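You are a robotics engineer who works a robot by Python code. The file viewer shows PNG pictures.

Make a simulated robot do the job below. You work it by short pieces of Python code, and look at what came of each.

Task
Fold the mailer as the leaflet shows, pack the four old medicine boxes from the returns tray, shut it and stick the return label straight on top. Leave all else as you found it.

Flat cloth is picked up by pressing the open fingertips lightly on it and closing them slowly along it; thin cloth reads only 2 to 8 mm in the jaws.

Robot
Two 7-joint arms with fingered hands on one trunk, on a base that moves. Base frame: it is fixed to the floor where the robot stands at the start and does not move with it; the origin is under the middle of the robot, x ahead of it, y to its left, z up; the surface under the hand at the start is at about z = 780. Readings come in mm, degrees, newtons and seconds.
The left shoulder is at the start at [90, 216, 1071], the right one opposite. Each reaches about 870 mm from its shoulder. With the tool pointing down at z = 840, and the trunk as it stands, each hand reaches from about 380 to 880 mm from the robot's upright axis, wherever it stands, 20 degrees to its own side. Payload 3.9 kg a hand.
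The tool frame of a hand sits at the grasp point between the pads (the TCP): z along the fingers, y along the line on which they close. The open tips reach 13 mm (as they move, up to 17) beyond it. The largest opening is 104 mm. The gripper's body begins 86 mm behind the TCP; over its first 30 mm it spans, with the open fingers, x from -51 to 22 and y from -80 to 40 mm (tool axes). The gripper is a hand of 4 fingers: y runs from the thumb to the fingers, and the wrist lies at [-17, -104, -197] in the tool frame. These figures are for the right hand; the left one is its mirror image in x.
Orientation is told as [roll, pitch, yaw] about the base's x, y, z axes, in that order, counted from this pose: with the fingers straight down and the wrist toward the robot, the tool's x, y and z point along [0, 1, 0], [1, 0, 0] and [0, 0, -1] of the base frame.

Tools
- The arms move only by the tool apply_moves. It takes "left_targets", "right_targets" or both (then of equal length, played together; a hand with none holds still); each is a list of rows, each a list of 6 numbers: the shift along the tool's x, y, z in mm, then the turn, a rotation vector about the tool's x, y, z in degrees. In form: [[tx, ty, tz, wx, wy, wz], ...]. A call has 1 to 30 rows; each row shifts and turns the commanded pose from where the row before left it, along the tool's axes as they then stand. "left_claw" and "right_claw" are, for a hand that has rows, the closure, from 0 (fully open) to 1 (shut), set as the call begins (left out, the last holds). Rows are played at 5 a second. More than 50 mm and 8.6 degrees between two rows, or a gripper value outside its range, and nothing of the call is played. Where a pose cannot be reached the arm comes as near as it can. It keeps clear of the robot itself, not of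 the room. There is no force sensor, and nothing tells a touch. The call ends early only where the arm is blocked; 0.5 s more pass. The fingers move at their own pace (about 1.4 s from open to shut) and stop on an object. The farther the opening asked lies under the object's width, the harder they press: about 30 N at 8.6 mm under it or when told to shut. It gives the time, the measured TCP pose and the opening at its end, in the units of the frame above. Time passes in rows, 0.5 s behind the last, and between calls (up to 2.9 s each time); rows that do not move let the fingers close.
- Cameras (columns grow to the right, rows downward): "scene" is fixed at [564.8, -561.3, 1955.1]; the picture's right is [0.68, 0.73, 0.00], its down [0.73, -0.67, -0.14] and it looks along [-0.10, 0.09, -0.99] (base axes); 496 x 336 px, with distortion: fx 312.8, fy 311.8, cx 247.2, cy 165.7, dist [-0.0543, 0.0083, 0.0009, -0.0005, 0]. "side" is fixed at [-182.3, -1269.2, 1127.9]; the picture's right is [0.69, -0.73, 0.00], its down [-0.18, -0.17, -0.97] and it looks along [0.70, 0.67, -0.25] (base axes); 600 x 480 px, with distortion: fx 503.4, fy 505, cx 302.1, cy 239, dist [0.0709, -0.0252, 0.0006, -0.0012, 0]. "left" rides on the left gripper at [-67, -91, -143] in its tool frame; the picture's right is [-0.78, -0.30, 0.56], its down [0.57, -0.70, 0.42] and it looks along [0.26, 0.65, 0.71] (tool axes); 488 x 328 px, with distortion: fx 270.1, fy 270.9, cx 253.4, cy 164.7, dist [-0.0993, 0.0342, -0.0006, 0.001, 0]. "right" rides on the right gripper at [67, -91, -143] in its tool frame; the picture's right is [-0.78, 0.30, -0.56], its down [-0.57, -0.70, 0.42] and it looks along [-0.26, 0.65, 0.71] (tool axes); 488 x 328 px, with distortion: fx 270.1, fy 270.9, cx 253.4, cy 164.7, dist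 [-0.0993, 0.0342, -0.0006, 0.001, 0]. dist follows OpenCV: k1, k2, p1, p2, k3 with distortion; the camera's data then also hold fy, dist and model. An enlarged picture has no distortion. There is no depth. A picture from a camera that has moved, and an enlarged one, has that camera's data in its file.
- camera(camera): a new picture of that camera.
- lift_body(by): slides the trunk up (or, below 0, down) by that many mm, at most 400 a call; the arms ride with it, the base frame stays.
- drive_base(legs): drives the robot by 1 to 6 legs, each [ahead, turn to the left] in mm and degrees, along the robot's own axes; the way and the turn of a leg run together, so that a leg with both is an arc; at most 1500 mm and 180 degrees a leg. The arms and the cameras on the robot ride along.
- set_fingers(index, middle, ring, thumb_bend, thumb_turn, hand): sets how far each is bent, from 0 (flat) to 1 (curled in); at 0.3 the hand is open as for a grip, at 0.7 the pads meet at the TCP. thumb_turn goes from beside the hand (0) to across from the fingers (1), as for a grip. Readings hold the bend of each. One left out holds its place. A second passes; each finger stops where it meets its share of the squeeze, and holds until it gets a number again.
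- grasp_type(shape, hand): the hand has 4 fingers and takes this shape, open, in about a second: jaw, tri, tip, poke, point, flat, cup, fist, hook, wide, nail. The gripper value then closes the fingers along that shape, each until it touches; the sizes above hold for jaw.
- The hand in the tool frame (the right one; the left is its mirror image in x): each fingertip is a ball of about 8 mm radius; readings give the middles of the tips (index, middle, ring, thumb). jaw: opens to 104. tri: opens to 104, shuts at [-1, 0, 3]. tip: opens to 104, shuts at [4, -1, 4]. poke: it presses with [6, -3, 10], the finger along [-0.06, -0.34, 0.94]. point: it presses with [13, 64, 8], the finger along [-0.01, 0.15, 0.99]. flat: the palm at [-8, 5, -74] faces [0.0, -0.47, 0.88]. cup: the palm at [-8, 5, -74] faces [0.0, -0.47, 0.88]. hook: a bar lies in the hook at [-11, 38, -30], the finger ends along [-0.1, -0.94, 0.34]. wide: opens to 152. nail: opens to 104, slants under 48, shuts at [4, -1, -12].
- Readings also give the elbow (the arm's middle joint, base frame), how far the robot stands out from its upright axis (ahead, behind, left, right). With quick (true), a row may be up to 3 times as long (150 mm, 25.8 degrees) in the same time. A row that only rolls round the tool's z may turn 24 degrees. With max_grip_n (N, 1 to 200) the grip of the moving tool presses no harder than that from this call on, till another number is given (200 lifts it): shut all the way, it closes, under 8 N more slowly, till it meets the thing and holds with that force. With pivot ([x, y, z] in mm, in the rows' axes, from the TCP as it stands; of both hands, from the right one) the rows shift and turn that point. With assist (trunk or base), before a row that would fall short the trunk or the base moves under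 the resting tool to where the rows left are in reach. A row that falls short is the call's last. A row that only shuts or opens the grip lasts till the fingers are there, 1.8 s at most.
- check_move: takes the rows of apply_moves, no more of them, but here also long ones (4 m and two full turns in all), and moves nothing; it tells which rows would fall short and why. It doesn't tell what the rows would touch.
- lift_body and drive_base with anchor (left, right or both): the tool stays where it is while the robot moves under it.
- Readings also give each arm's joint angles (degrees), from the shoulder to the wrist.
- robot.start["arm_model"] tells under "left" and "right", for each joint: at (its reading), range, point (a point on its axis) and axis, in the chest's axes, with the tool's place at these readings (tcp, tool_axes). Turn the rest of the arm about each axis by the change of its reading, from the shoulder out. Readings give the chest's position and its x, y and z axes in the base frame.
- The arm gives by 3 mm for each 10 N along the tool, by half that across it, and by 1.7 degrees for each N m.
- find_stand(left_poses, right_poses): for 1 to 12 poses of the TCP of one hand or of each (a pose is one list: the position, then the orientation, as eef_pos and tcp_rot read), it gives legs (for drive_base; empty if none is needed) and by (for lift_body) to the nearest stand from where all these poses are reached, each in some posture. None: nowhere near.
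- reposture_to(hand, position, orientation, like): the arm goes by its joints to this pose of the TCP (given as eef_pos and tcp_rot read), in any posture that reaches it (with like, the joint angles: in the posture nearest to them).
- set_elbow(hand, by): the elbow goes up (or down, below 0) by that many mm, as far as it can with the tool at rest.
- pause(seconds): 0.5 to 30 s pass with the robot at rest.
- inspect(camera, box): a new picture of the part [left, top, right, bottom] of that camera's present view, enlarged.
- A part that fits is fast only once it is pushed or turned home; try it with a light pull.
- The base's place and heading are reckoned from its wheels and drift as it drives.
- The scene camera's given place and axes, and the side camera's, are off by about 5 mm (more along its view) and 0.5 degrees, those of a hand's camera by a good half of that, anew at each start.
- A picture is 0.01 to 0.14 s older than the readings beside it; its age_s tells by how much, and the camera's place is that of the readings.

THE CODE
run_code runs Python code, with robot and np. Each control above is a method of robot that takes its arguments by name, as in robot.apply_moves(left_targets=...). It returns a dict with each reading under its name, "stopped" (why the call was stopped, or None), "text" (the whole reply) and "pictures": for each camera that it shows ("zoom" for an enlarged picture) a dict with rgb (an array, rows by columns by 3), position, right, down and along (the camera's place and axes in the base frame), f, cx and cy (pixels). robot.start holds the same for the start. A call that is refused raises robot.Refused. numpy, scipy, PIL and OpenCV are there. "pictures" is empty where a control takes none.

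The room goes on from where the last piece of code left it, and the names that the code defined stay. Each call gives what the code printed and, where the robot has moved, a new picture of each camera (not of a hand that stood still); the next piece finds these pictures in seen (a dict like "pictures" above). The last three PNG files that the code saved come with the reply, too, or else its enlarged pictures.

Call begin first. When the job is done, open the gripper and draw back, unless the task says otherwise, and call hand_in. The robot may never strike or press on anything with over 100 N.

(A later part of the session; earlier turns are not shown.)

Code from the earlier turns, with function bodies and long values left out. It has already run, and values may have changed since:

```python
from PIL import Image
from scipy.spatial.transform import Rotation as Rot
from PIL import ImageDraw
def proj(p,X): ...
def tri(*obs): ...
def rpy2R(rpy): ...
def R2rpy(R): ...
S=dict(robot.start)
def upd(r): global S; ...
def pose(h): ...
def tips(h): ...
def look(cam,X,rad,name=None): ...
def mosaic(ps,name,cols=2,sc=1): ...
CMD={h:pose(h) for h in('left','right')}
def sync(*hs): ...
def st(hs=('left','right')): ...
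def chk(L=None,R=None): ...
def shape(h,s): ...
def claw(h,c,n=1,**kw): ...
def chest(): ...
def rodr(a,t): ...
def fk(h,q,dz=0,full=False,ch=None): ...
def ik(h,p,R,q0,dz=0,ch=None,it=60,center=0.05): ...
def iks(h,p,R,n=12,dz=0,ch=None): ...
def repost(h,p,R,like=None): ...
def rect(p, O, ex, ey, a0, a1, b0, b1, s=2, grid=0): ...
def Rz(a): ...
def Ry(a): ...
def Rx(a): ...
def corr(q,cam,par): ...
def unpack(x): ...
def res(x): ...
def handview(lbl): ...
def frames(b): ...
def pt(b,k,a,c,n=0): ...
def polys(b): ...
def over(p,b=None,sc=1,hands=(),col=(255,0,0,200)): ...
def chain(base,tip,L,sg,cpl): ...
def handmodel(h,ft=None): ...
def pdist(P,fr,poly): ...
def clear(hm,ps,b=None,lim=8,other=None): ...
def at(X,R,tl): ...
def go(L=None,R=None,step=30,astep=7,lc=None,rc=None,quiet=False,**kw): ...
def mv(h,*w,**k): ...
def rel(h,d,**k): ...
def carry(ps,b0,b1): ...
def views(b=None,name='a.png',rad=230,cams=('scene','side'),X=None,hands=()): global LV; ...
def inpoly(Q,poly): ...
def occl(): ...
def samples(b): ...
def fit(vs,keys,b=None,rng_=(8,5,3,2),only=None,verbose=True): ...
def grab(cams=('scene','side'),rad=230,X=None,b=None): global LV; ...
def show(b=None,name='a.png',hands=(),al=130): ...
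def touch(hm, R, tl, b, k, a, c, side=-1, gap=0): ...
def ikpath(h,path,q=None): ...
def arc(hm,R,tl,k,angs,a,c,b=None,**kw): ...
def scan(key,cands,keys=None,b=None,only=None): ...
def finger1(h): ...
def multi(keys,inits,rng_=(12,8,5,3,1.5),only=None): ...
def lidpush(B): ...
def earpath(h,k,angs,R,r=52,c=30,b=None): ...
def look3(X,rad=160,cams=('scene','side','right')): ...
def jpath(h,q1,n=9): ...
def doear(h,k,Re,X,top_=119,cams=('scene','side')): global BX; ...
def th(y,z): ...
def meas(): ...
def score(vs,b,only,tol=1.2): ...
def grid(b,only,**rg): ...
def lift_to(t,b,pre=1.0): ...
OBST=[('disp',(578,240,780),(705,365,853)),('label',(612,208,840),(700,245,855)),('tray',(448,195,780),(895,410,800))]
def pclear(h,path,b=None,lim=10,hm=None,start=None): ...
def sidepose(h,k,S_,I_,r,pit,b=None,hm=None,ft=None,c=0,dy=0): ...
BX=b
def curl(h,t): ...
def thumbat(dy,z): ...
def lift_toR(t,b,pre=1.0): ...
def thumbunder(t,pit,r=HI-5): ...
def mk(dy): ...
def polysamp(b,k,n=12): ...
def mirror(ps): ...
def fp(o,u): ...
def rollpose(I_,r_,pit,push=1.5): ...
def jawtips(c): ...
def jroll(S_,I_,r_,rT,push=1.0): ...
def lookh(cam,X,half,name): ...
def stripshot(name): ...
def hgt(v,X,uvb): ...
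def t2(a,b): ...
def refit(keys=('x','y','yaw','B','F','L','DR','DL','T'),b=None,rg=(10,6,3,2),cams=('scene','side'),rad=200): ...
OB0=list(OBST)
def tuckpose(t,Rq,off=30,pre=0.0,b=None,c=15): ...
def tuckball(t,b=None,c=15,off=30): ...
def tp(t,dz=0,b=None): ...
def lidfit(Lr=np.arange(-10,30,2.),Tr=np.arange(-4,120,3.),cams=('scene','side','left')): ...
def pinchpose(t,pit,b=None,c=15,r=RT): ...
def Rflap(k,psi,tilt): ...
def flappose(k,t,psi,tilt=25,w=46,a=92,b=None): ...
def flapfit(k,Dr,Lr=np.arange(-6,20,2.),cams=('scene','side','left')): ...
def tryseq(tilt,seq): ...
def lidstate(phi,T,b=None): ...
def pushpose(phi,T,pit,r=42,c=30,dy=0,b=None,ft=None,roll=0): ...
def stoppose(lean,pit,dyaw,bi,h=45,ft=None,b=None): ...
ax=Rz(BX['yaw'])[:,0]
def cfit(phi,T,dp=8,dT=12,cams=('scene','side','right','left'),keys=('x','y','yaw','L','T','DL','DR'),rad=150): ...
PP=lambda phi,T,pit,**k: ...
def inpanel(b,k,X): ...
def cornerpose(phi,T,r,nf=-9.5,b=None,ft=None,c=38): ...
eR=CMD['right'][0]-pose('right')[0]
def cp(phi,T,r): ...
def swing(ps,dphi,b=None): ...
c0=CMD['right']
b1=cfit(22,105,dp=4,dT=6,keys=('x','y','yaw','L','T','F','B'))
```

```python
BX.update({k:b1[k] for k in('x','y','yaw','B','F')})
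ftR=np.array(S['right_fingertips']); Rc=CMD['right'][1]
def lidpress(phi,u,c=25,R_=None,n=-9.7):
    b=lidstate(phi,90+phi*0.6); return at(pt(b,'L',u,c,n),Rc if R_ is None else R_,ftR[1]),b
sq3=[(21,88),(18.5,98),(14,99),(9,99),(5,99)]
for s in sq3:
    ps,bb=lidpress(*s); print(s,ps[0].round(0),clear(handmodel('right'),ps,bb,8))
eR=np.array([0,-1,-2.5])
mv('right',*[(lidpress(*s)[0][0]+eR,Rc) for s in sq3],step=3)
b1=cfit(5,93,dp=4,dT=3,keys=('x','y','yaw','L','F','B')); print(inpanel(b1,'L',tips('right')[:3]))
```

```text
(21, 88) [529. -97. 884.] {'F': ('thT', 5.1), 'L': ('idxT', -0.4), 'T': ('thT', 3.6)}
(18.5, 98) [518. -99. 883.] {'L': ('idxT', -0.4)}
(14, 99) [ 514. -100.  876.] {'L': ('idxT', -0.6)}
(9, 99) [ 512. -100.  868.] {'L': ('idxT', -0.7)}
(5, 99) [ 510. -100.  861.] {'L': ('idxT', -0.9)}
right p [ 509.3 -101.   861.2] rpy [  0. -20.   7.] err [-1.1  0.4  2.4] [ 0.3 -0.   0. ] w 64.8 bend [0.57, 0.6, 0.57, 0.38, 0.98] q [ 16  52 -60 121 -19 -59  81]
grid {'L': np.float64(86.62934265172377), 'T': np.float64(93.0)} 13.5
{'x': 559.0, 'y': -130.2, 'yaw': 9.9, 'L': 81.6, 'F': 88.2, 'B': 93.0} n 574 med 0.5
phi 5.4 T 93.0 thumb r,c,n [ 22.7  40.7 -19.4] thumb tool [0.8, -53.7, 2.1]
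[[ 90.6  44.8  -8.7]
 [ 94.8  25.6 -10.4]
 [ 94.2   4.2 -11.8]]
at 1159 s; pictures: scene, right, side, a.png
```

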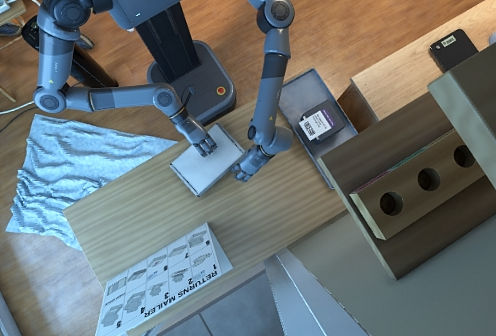

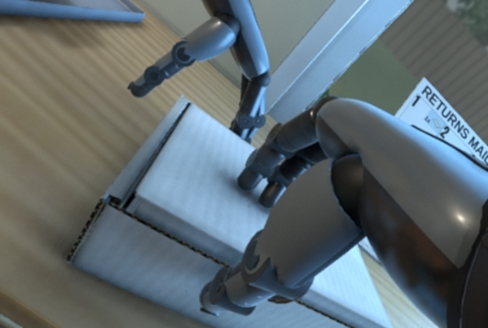

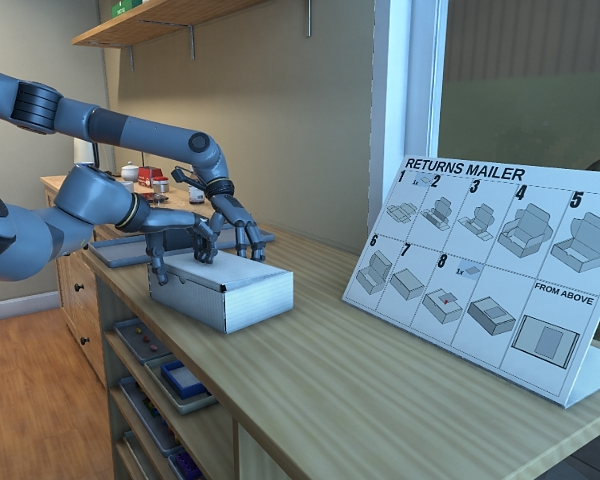

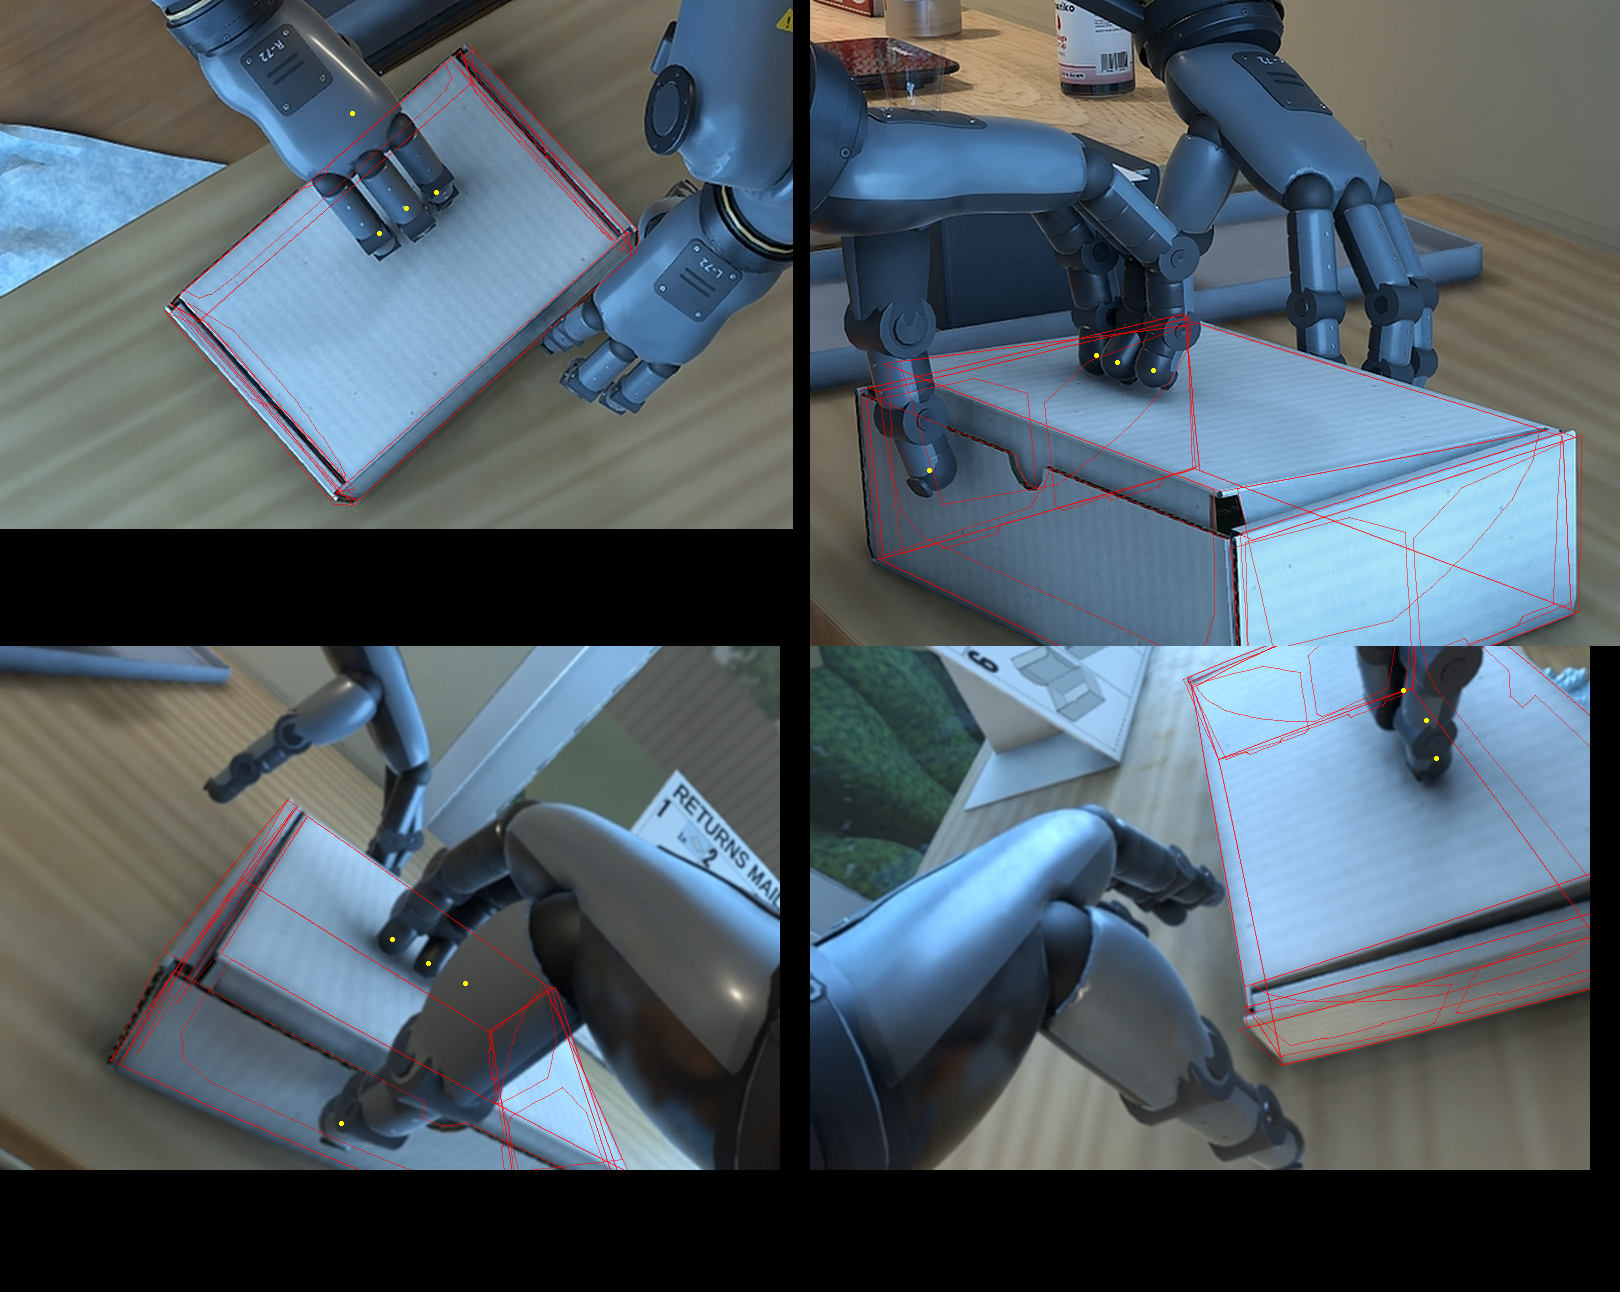

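```python
BX.update({k:b1[k] for k in('x','y','yaw')})
rel('right',[-1,0,-9],step=2)
rel('right',[0,0,-5],step=2)
mv('left',(CMD['left'][0]+ax*15+np.array([0,10,10]),CMD['left'][1]),(CMD['left'][0]+ax*15+np.array([0,70,110]),CMD['left'][1]),(np.array([560,110,980.]),rpy2R([0,0,-67])),step=20)
b1=cfit(0,90,dp=4,dT=0,keys=('x','y','yaw','L','F','B'),cams=('scene','side','right')); print(inpanel(b1,'base',tips('right')[:3]),S['right_bend'])
```

```text
right p [ 508.3 -101.1  850.7] rpy [  1. -20.   7.] err [-1.1  0.3  0.9] [ 0.3 -0.  -0.2] w 63.6 bend [0.57, 0.6, 0.57, 0.38, 0.98] q [ 16  52 -61 120 -20 -58  81]
right p [ 508.6 -101.   850.5] rpy [  1. -21.   7.] err [-0.8  0.4  5.7] [ 0.4 -0.5 -0.2] w 63.6 bend [0.57, 0.6, 0.57, 0.38, 0.98] q [ 15  51 -61 120 -21 -58  82]
left p [558.7 111.4 979.7] rpy [ -0.  -0. -67.] err [-1.3  1.4 -0.3] [-0.2  0.  -0.2] w 96.0 bend [0.31, 0.3, 0.3, 0.35, 0.98] q [ 66  69 -68 112  96 -47 -15]
grid {'L': np.float64(91.62934265172377), 'T': np.float64(90.0)} 20.6
{'x': 556.2, 'y': -130.3, 'yaw': 10.0, 'L': 90.2, 'F': 92.2, 'B': 90.1} n 593 med 0.44
phi -0.3 T 90.0 thumb r,c,n [ 17.5  41.7 -20.3] thumb tool [0.8, -53.7, 2.1]
[[-18.3  46.   73.7]
 [-20.   26.2  77.3]
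 [-19.5   4.8  78.6]] [0.57, 0.6, 0.57, 0.38, 0.98]
at 1168 s; pictures: scene, right, left, side, a.png
```

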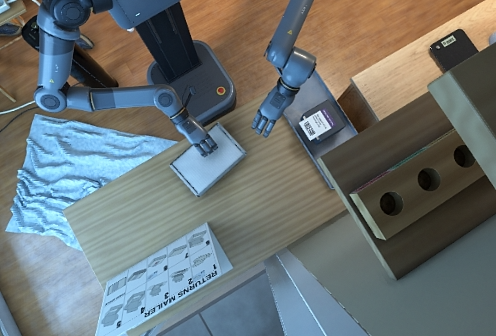

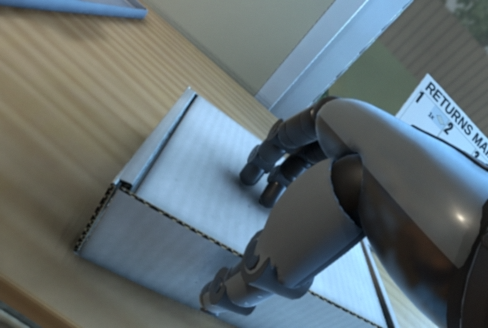

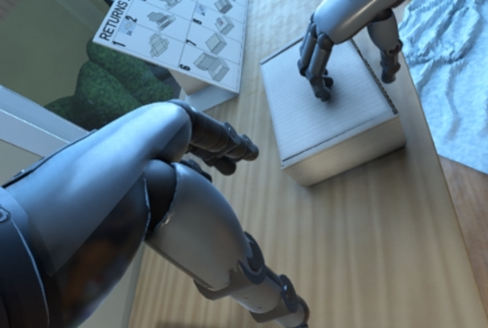

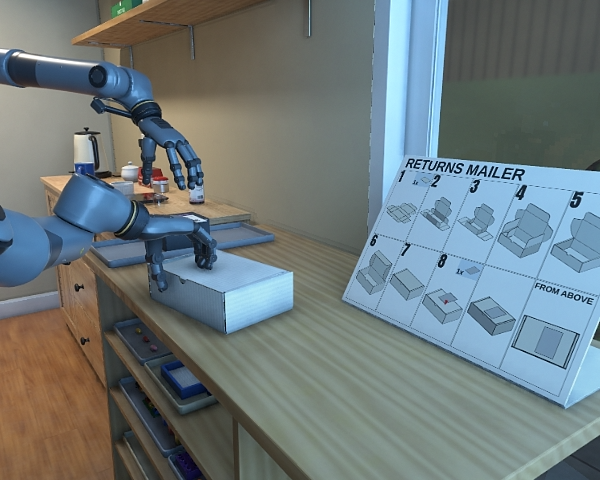

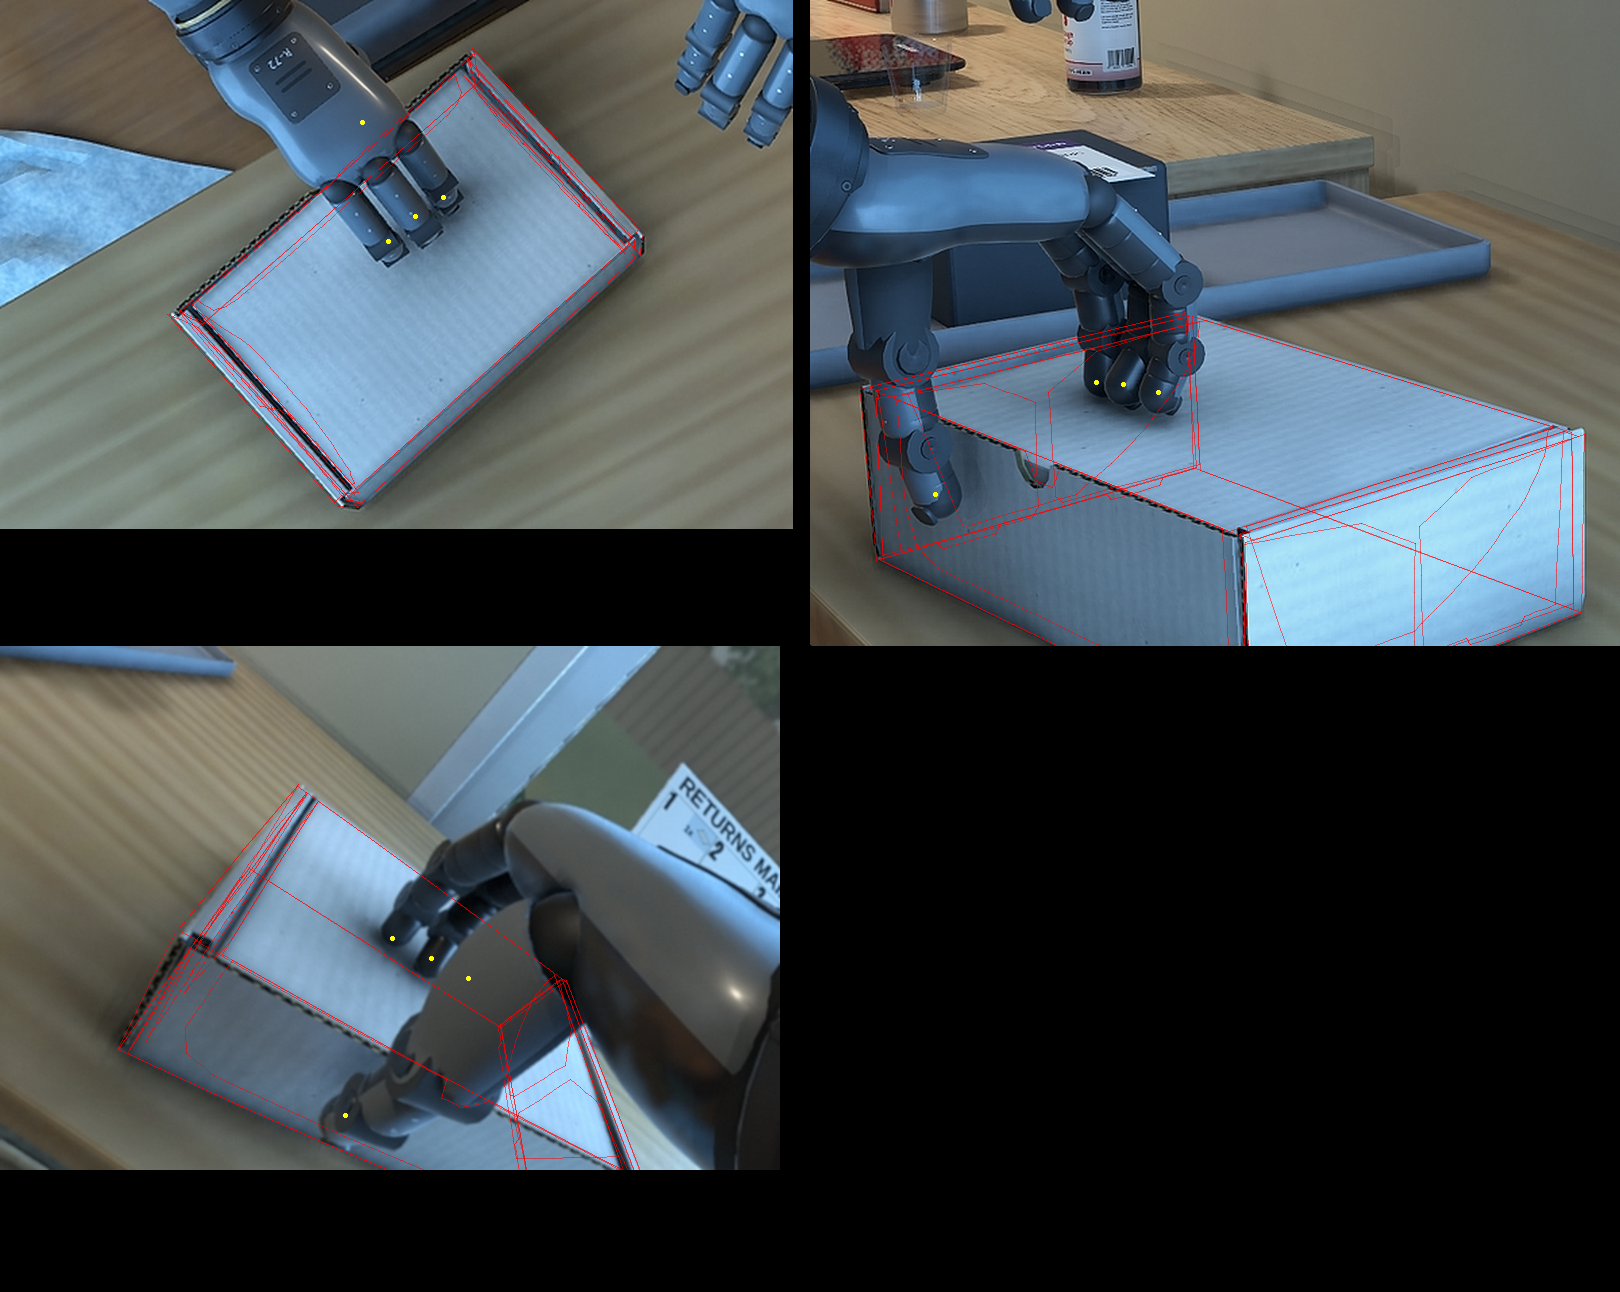

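```python
BX.update({k:b1[k] for k in('x','y','yaw','L','B','T','F')})
upd(robot.pause(seconds=30))
rel('right',[0,0,6],step=2)
rel('right',[-3,0,12],step=3)
upd(robot.pause(seconds=5))
b1=cfit(1,90,dp=4,dT=0,keys=('x','y','yaw','L','F','B'),cams=('scene','side','right','left')); print(inpanel(b1,'base',tips('right')[:3]),S['right_bend'])
```

```text
right p [509.5 -99.4 852.2] rpy [  0. -20.   7.] err [0.1 2.  1.4] [ 0.2 -0.   0.1] w 65.3 bend [0.57, 0.6, 0.57, 0.38, 0.98] q [ 16  52 -61 120 -20 -58  82]
right p [ 505.  -102.3  863.8] rpy [  0. -20.   7.] err [-1.3 -0.9  1. ] [0.2 0.1 0.1] w 64.6 bend [0.57, 0.6, 0.57, 0.38, 0.98] q [ 16  53 -61 122 -19 -60  81]
grid {'L': np.float64(90.90049000510216), 'T': np.float64(90.0)} 22.1
{'x': 556.2, 'y': -130.4, 'yaw': 10.0, 'L': 88.5, 'F': 92.0, 'B': 91.3} n 781 med 0.55
phi 0.2 T 90.0 thumb r,c,n [  6.5  40.  -23.1] thumb tool [0.8, -53.7, 2.1]
[[-20.8  44.4  87.7]
 [-23.9  24.8  89.1]
 [-23.3   3.5  90.4]] [0.57, 0.6, 0.57, 0.38, 0.98]
at 1208 s; pictures: scene, right, side, a.png
```

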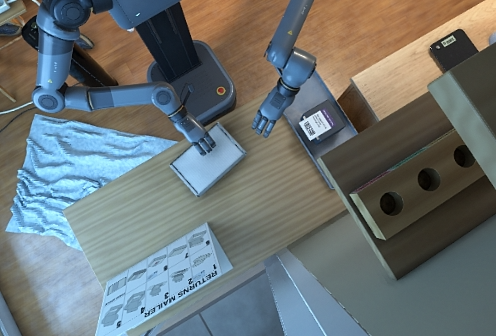

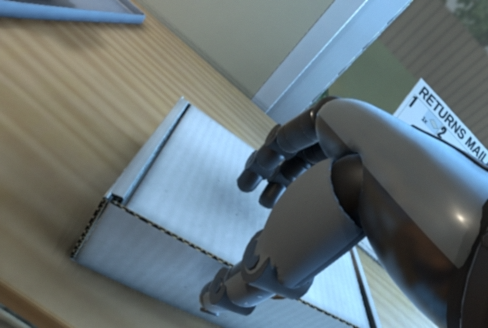

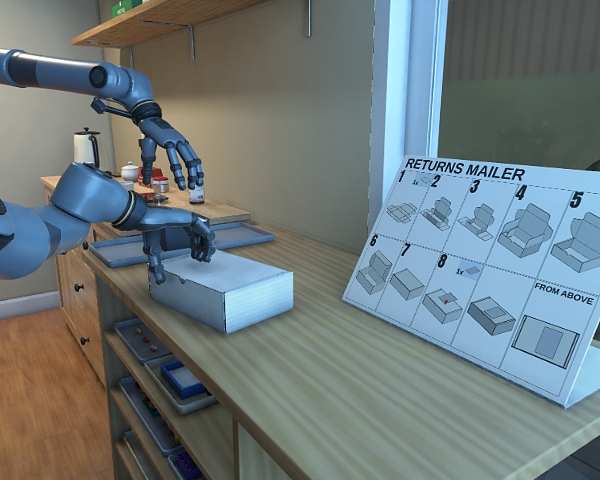

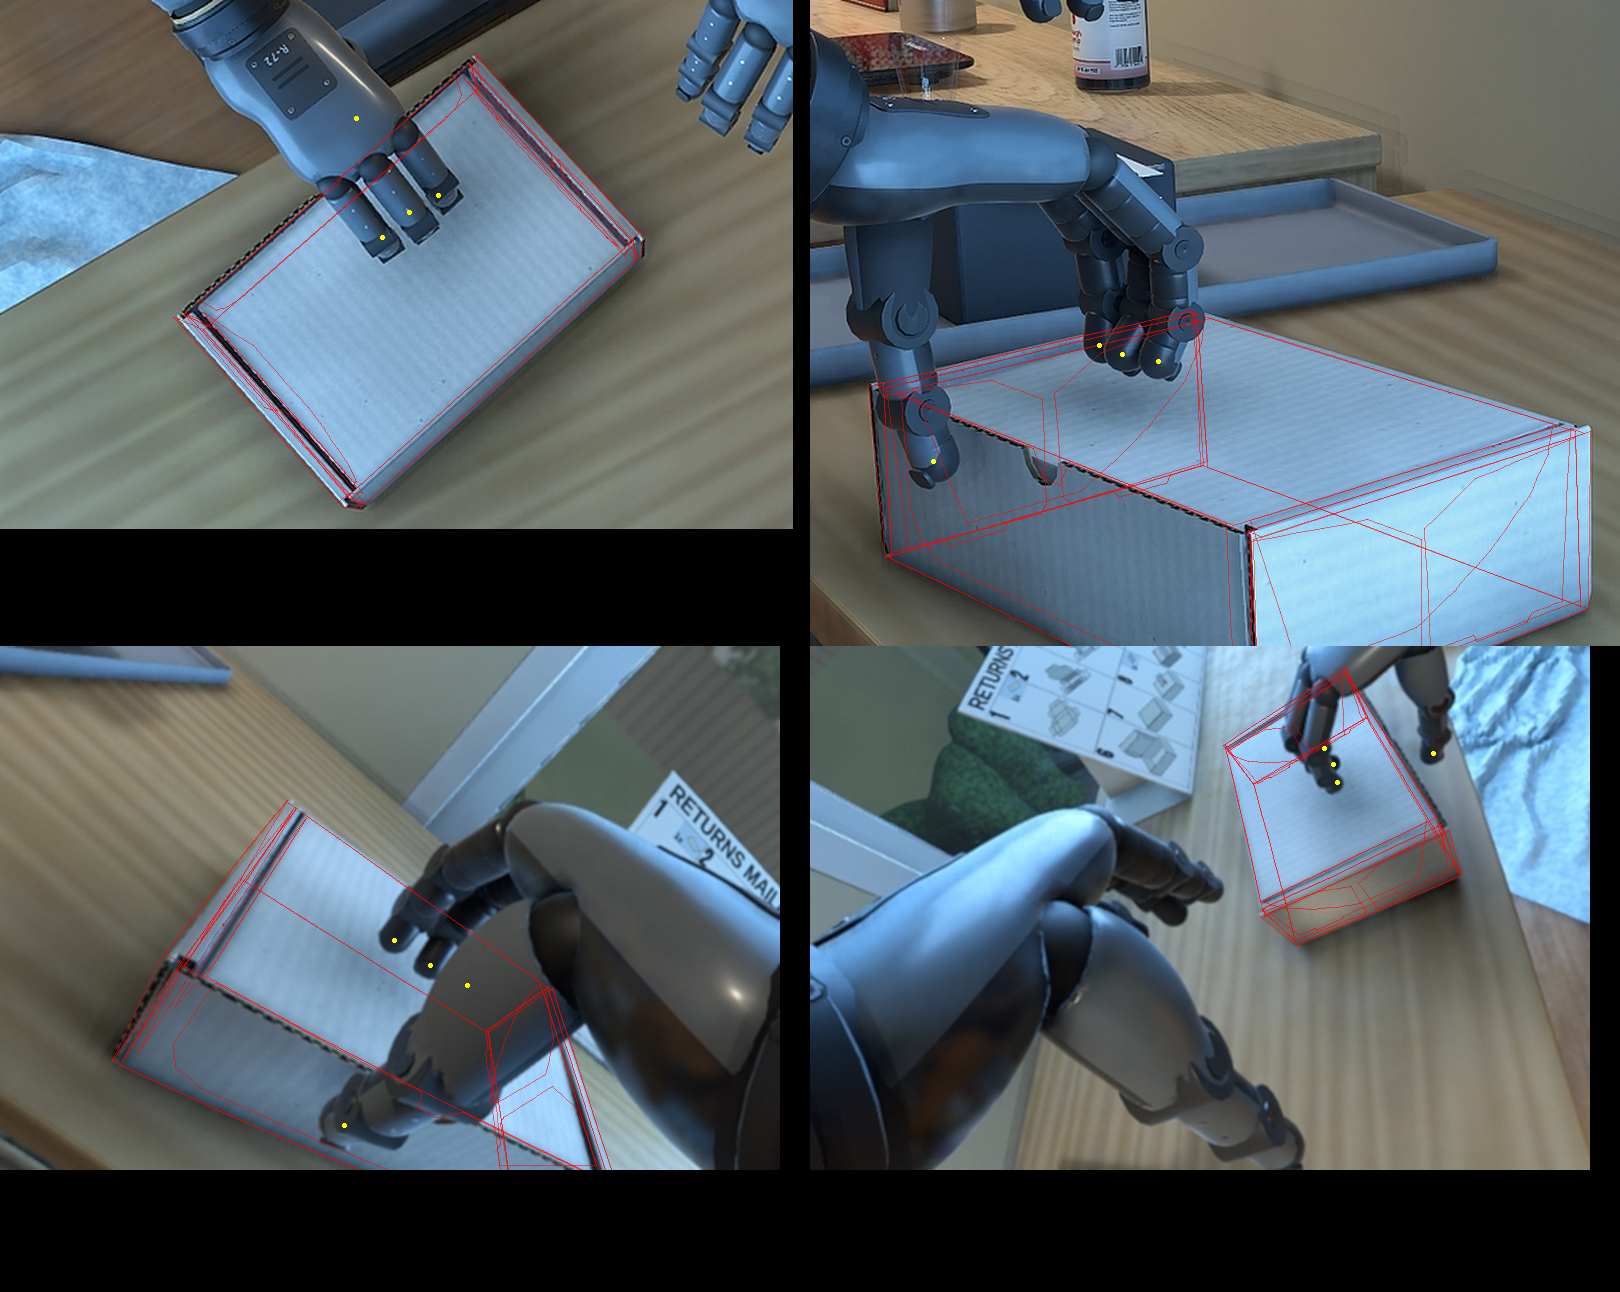

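```python
BX.update({k:b1[k] for k in('x','y','yaw','L','B','T','F')})
mv('right',(CMD['right'][0]+np.array([-8,0,50]),CMD['right'][1]),(np.array([500,-250,1000.]),rpy2R([0,-20,8])),step=20)
mv('left',(np.array([520,150,1000.]),rpy2R([0,-15,-20])),(np.array([540,230,990.]),rpy2R([0,-30,10])),step=25)
XL=np.array([662,255,850.])
v1=look('scene',XL,90,'l1.png'); v2=look('side',XL,70,'l2.png'); v3=lookh('left',XL,100,'l3.png')
```

```text
right p [ 499.2 -250.7 1002.3] rpy [  0. -20.   8.] err [-0.8 -0.7  2.3] [0.3 0.  0. ] w 64.6 bend [0.57, 0.6, 0.57, 0.38, 0.98] q [ -7 101 -23 140   3 -36  93]
left p [539.2 231.3 988.1] rpy [ -0. -30.  10.] err [-0.8  1.3 -1.9] [-0.2  0.1  0.1] w 96.0 bend [0.31, 0.3, 0.3, 0.35, 0.98] q [ 27  80 -58 135 -11 -68 100]
at 1217 s; pictures: scene, right, left, side, l1.png, l2.png, l3.png
```

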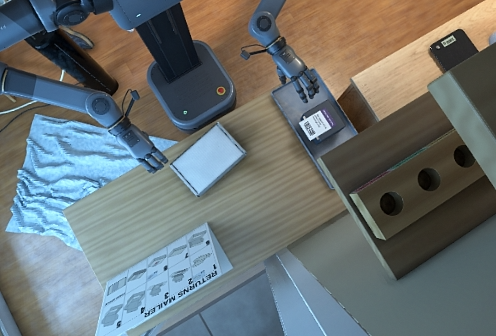

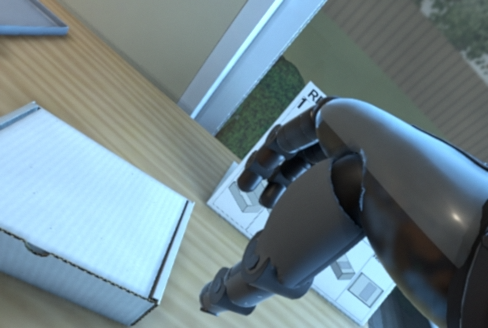

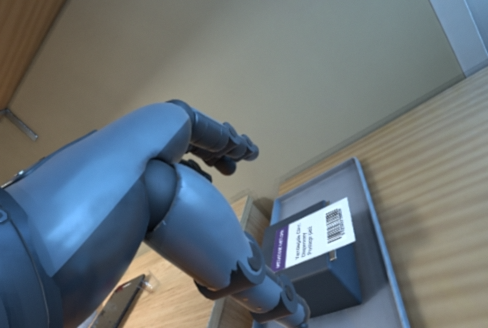

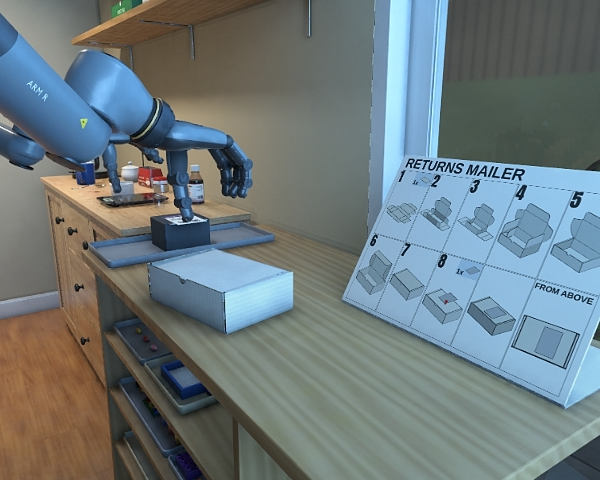

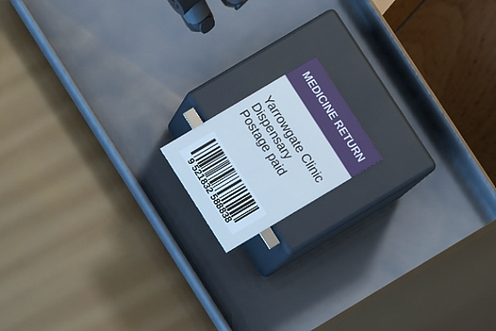

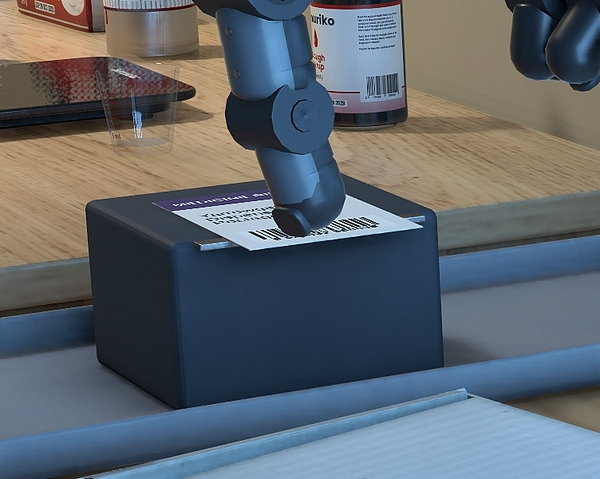

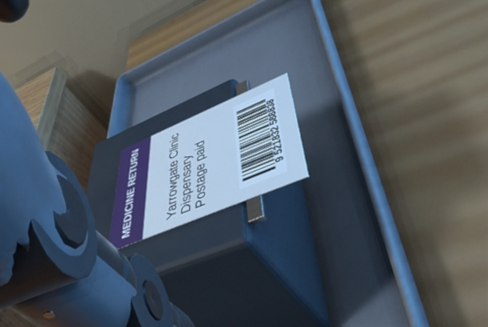

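```python
for nm,o in dict(near=[(v1,(160,148)),(v2,(252,250)),(v3,(309,176))],far=[(v1,(226,253)),(v2,(424,227)),(v3,(287,73))],barN=[(v1,(183,113)),(v2,(200,246)),(v3,(265,219))],barF=[(v1,(271,249)),(v2,(425,217)),(v3,(248,82))],hdrN=[(v1,(315,57)),(v2,(152,203))]).items():
    try: print(nm,tri(*o))
    except Exception as ex: print(nm,tri(o))
def Rup(az,tilt=0,roll=0):
    # tool z along azimuth az (tilted down by tilt), tool y down
    z=np.array([np.cos(np.radians(tilt)),0,-np.sin(np.radians(tilt))]); y=np.array([-np.sin(np.radians(tilt)),0,-np.cos(np.radians(tilt))])
    return Rz(az)@Rx(roll)@np.c_[np.cross(y,z),y,z]
for h in('right','left'):
  for az in(30,45,60,75,90):
    a=iks(h,[650,222,859],Rup(az),8); b_=iks(h,[505,-150,880],Rup(az-79,15),8)
    print(h,az,[(o[0].round(0).astype(int).tolist(),round(o[1])) for o in a][:2],'|',[(o[0].round(0).astype(int).tolist(),round(o[1])) for o in b_][:2])
```

```text
near (array([622.87116569, 215.21644884, 858.40192221]), [0.7, 0.8, 1.0])
far (array([698.89456744, 213.39752851, 858.36541819]), [1.1, 0.4, 1.1])
barN (array([611.05365914, 240.10719201, 856.79378445]), [0.9, 0.7, 1.1])
barF (array([711.18839356, 238.30935905, 856.40620804]), [0.9, 0.7, 1.0])
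hdrN (array([625.1315627 , 327.88712125, 858.81738873]), [0.6, 0.6])
right 30 [([60, 2, -88, 58, 5, -39, -97], 25)] | [([87, 37, -104, 97, -121, 84, 136], 31), ([81, 41, -108, 116, 50, -90, -28], 25)]
right 45 [([65, 10, -95, 62, 10, -23, -101], 33), ([70, 9, -83, 51, -132, 20, 36], 32)] | [([85, 44, -103, 107, -130, 81, 128], 34), ([67, 48, -100, 122, 31, -92, -45], 22)]
right 60 [([72, 12, -106, 56, 5, -1, -94], 35), ([58, 9, -72, 43, -82, 20, -40], 32)] | [([81, 52, -100, 116, -140, 75, 116], 24), ([22, 42, -62, 123, 0, -93, -89], 21)]
right 75 [([64, 10, -75, 55, 100, -26, 141], 31), ([60, 5, -74, 31, -49, 33, -80], 28)] | [([65, 63, -87, 123, -149, 69, 95], 15), ([35, 60, -77, 130, 7, -76, -86], 14)]
right 90 [] | [([40, 70, -63, 125, -149, 59, 67], 15), ([28, 67, -71, 132, 7, -62, -102], 12)]
left 30 [([27, 29, -53, 86, -15, -76, -89], 39), ([44, 41, -77, 90, 2, -78, -71], 37)] | [([69, 31, -98, 109, 25, -48, -110], 35), ([75, 30, -89, 96, -132, 43, 50], 32)]
left 45 [([27, 10, -38, 71, -29, -82, -90], 33), ([84, 30, -111, 69, -132, 73, 124], 32)] | [([66, 25, -95, 107, 21, -62, -97], 37)]
left 60 [([82, 21, -110, 52, -122, 79, 123], 36), ([36, 3, -36, 55, -28, -90, -80], 25)] | [([63, 17, -92, 102, 20, -75, -87], 40), ([96, 12, -103, 89, -129, 56, 99], 35)]
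left 75 [([66, 13, -92, 46, 42, -94, -47], 21), ([54, 5, -59, 36, 6, -96, -60], 19)] | [([59, 8, -88, 93, 19, -86, -80], 29), ([98, 4, -104, 80, -123, 64, 108], 27)]
left 90 [] | [([83, 1, -102, 87, 45, -83, -53], 24), ([53, -3, -82, 81, 14, -96, -76], 19)]
at 1217 s; pictures: none, as the robot has not moved
```

```python
print(chk(R=[(np.array([520,-400,1100.]),rpy2R([0,-5,8]))]).split('\n')[0])
mv('right',(np.array([520,-400,1100.]),rpy2R([0,-5,8])),step=30)
mv('left',(np.array([540,150,1080.]),rpy2R([0,-20,-10])),step=30)
PH=np.array([580,130,1060.]); RH=Rup(40,10)
so=iks('left',PH,RH,14)
for o in so: print(o[0].round(0),round(o[1]),o[2].round(0))
```

```text
every row is in reach
right p [ 520.2 -401.4 1101.9] rpy [-0. -5.  8.] err [ 0.2 -1.4  1.9] [-0.1  0.1 -0.2] w 64.6 bend [0.57, 0.6, 0.57, 0.38, 0.98] q [  3 144 -33 115   2  17 126]
left p [ 539.5  152.4 1078.3] rpy [ -0. -20. -10.] err [-0.5  2.4 -1.7] [-0.2  0.  -0.2] w 96.0 bend [0.31, 0.3, 0.3, 0.35, 0.98] q [ 45  84 -52 142  28 -60  77]
[ 109.   44. -103.   97. -108.   84.  116.] 31 [ 346.  290. 1351.]
[ 105.   47. -105.  118.   65.  -88.  -46.] 26 [ 347.  311. 1332.]
[  31.   -8.  -28.   99.  -35. -112. -120.] 3 [233. 154. 981.]
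at 1223 s; pictures: scene, right, left, side
```

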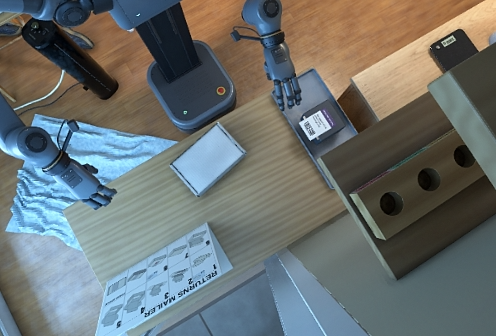

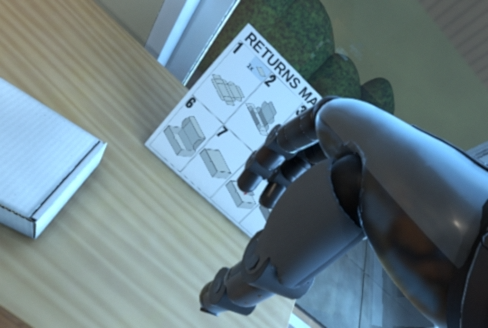

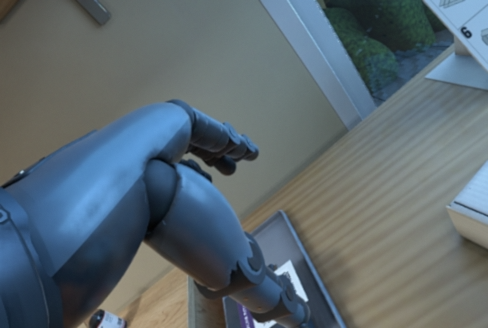

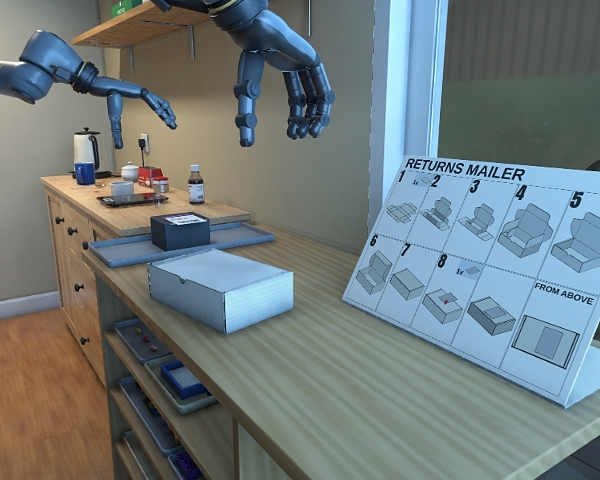

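```python
shape('left','tri'); claw('left',0.72,1,max_grip_n=200)
PH=np.array([610,90,1040.]); RH=Rup(10,0)
for o in iks('left',PH,RH,10): print(o[0].round(0),round(o[1]),o[2].round(0))
repost('left',PH,RH,like=[75,35,-90,110,30,-80,-75])
print(S['left_fingertips'],S['left_gripper_width'],S['left_elbow'])
Rk=Rup(60,0); Xk=np.array([661,225.5,858.4]); Pk=at(Xk,Rk,[0,0,3.5])
apL=[(Pk[0]-Rk[:,2]*70+np.array([0,-10,60]),Rup(50,0)),(Pk[0]-Rk[:,2]*45,Rk)]
print(OBST,OB0)
print(pclear('left',apL+[Pk],lim=15)); print(chk(L=apL+[Pk]).split('\n')[0])
```

```text
[ 75.  52. -89. 122.  23. -85. -72.] 22 [ 333.  373. 1207.]
[  42.   36.  -58.  117.    3.  -94. -101.] 21 [ 283.  345. 1050.]
[ 13. -12. -13. 119. 152.  82.  15.] 11 [156. 155. 945.]
code235:4: UserWarning: Gimbal lock detected. Setting third angle to zero since it is not possible to uniquely determine all angles.
  repost('left',PH,RH,like=[75,35,-90,110,30,-80,-75])
left p [ 609.5   91.  1038.8] rpy [  -9.   90. -179.] err [-0.5  1.  -1.2] [-0.   0.2  0.1] w 30.4 bend [0.59, 0.59, 0.95, 0.58, 1.0] q [ 66  49 -80 121  20 -88 -79]
[[-9.0, 23.0, 4.5], [11.4, 21.3, 3.8], [29.9, -6.9, -53.7], [-0.2, -24.5, 2.9]] 30.4 [229.4, -15.8, 1163.7]
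[('disp', (602, 245, 780), (724, 357, 860)), ('label', (620, 210, 855), (703, 330, 862)), ('stack', (np.float64(516.8945818417508), np.float64(-192.591404183124), 783), (np.float64(610.8945818417508), np.float64(-104.59140418312401), 818))] [('disp', (602, 245, 780), (724, 357, 860)), ('label', (620, 210, 855), (703, 330, 862)), ('tray', (448, 195, 780), (895, 410, 800))]
{'label': (2, ('midT', 9.9)), 'disp': (2, ('idxT', 6.1))}
every row is in reach
at 1231 s; pictures: scene, left, side
```

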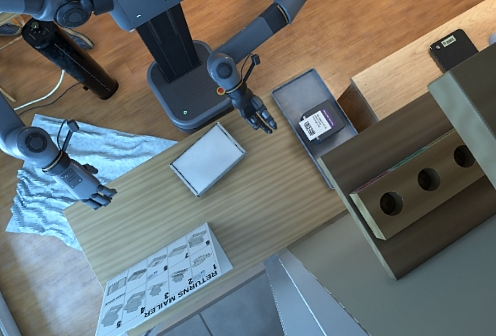

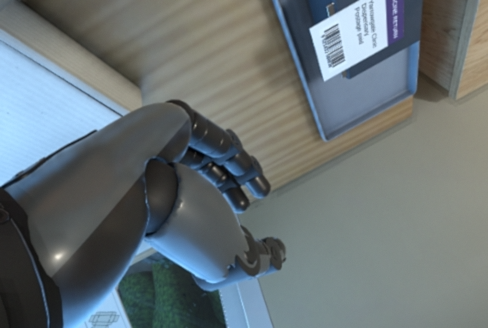

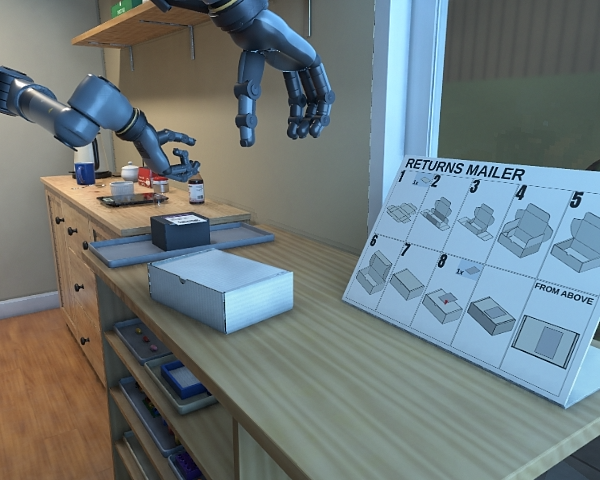

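```python
OBST[:]=[o for o in OB0]
print(pclear('left',apL+[Pk],lim=15))
mv('left',*apL,step=20,astep=6)
LAB=np.array([[622.9,215.2,858.4],[698.9,213.4,858.4],[701.5,326.2,858.8],[625.3,328,858.8]])
def draw(v,polys,pts=None,sc=2):
    im=Image.fromarray(v['rgb']).resize((v['rgb'].shape[1]*sc,v['rgb'].shape[0]*sc),Image.BICUBIC); d=ImageDraw.Draw(im,'RGBA')
    for P in polys:
        P=np.array(P); Q=np.concatenate([np.linspace(P[i],P[(i+1)%len(P)],8) for i in range(len(P))]); u=(proj(v,Q)+0.5)*sc-0.5
        d.line([tuple(x) for x in u],fill=(255,0,0,150))
    if pts is not None:
        for u in (proj(v,np.array(pts))+0.5)*sc-0.5: d.ellipse([u[0]-2,u[1]-2,u[0]+2,u[1]+2],fill=(255,255,0,255))
    return im
v2=look('side',Xk,70); v3=lookh('left',Xk,110,None); v1=look('scene',Xk,90)
mosaic([draw(v,[LAB],tips('left'),1) for v in (v1,v2,v3)],'a.png')
```

```text
{'label': (2, ('midT', 9.9)), 'tray': (2, ('mid1', 2.8)), 'disp': (2, ('idxT', 6.1))}
left p [638.3 182.7 856.4] rpy [-170.   90.   70.] err [ 1.5 -0.8 -2. ] [ 0.1 -0.  -0.1] w 30.4 bend [0.59, 0.59, 0.95, 0.58, 1.0] q [ 58  20 -84  65  23 -97 -52]
at 1234 s; pictures: scene, left, side, a.png
```

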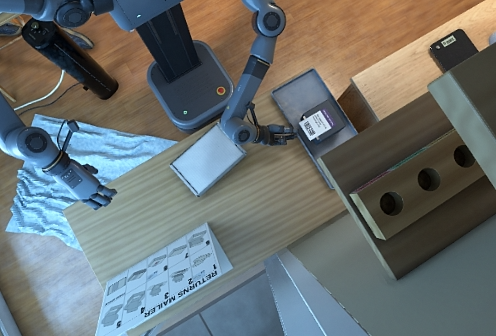

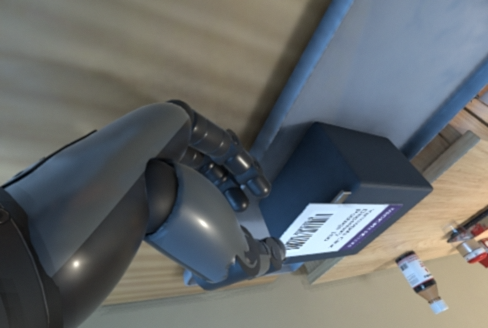

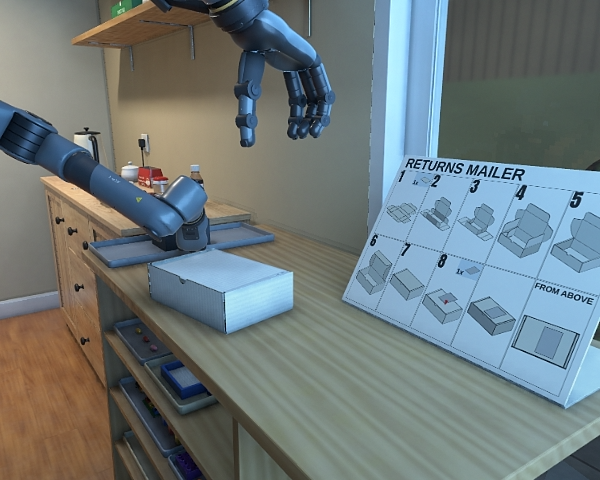

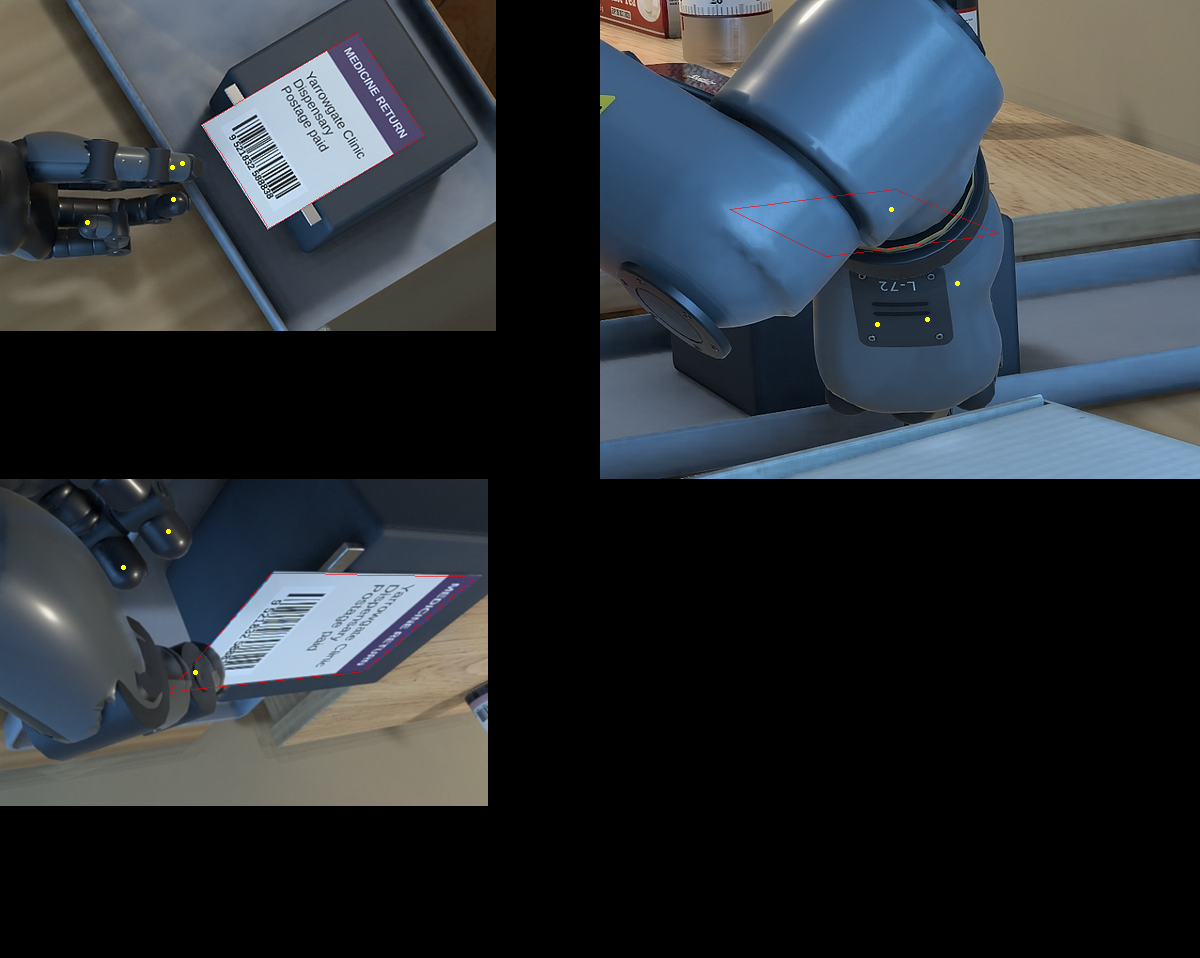

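```python
claw('left',0.8,2)
sync('left')
Rk=Rup(60,5); Xk=np.array([661,225.0,858.4]); Pk=at(Xk,Rk,[0,-1,3.5])
pth=[(Pk[0]-np.array([0.5,0.866,0])*30,Rk),Pk]
print(pclear('left',pth,lim=15)); print(chk(L=pth).split('\n')[0])
mv('left',*pth,step=5,astep=2)
print(tips('left').round(1))
v3=lookh('left',Xk,80,None); v1=look('scene',Xk,90)
mosaic([draw(v,[LAB],tips('left'),2) for v in (v1,v3)],'a.png')
```

```text
{'label': (1, ('thT', 3.1)), 'tray': (1, ('mid1', 7.6)), 'disp': (1, ('idxT', 8.9))}
every row is in reach
left p [657.7 223.5 859.1] rpy [  -2.   85. -122.] err [-1.5  1.6  1.4] [ 0.   0.2 -0.1] w 18.6 bend [0.62, 0.62, 0.95, 0.63, 1.0] q [ 58  26 -80  67  26 -92 -57]
[[651.9 229.7 840.9]
 [668.9 219.8 840.3]
 [657.1 162.8 870.6]
 [660.1 227.6 878.2]]
at 1238 s; pictures: scene, left, side, a.png
```

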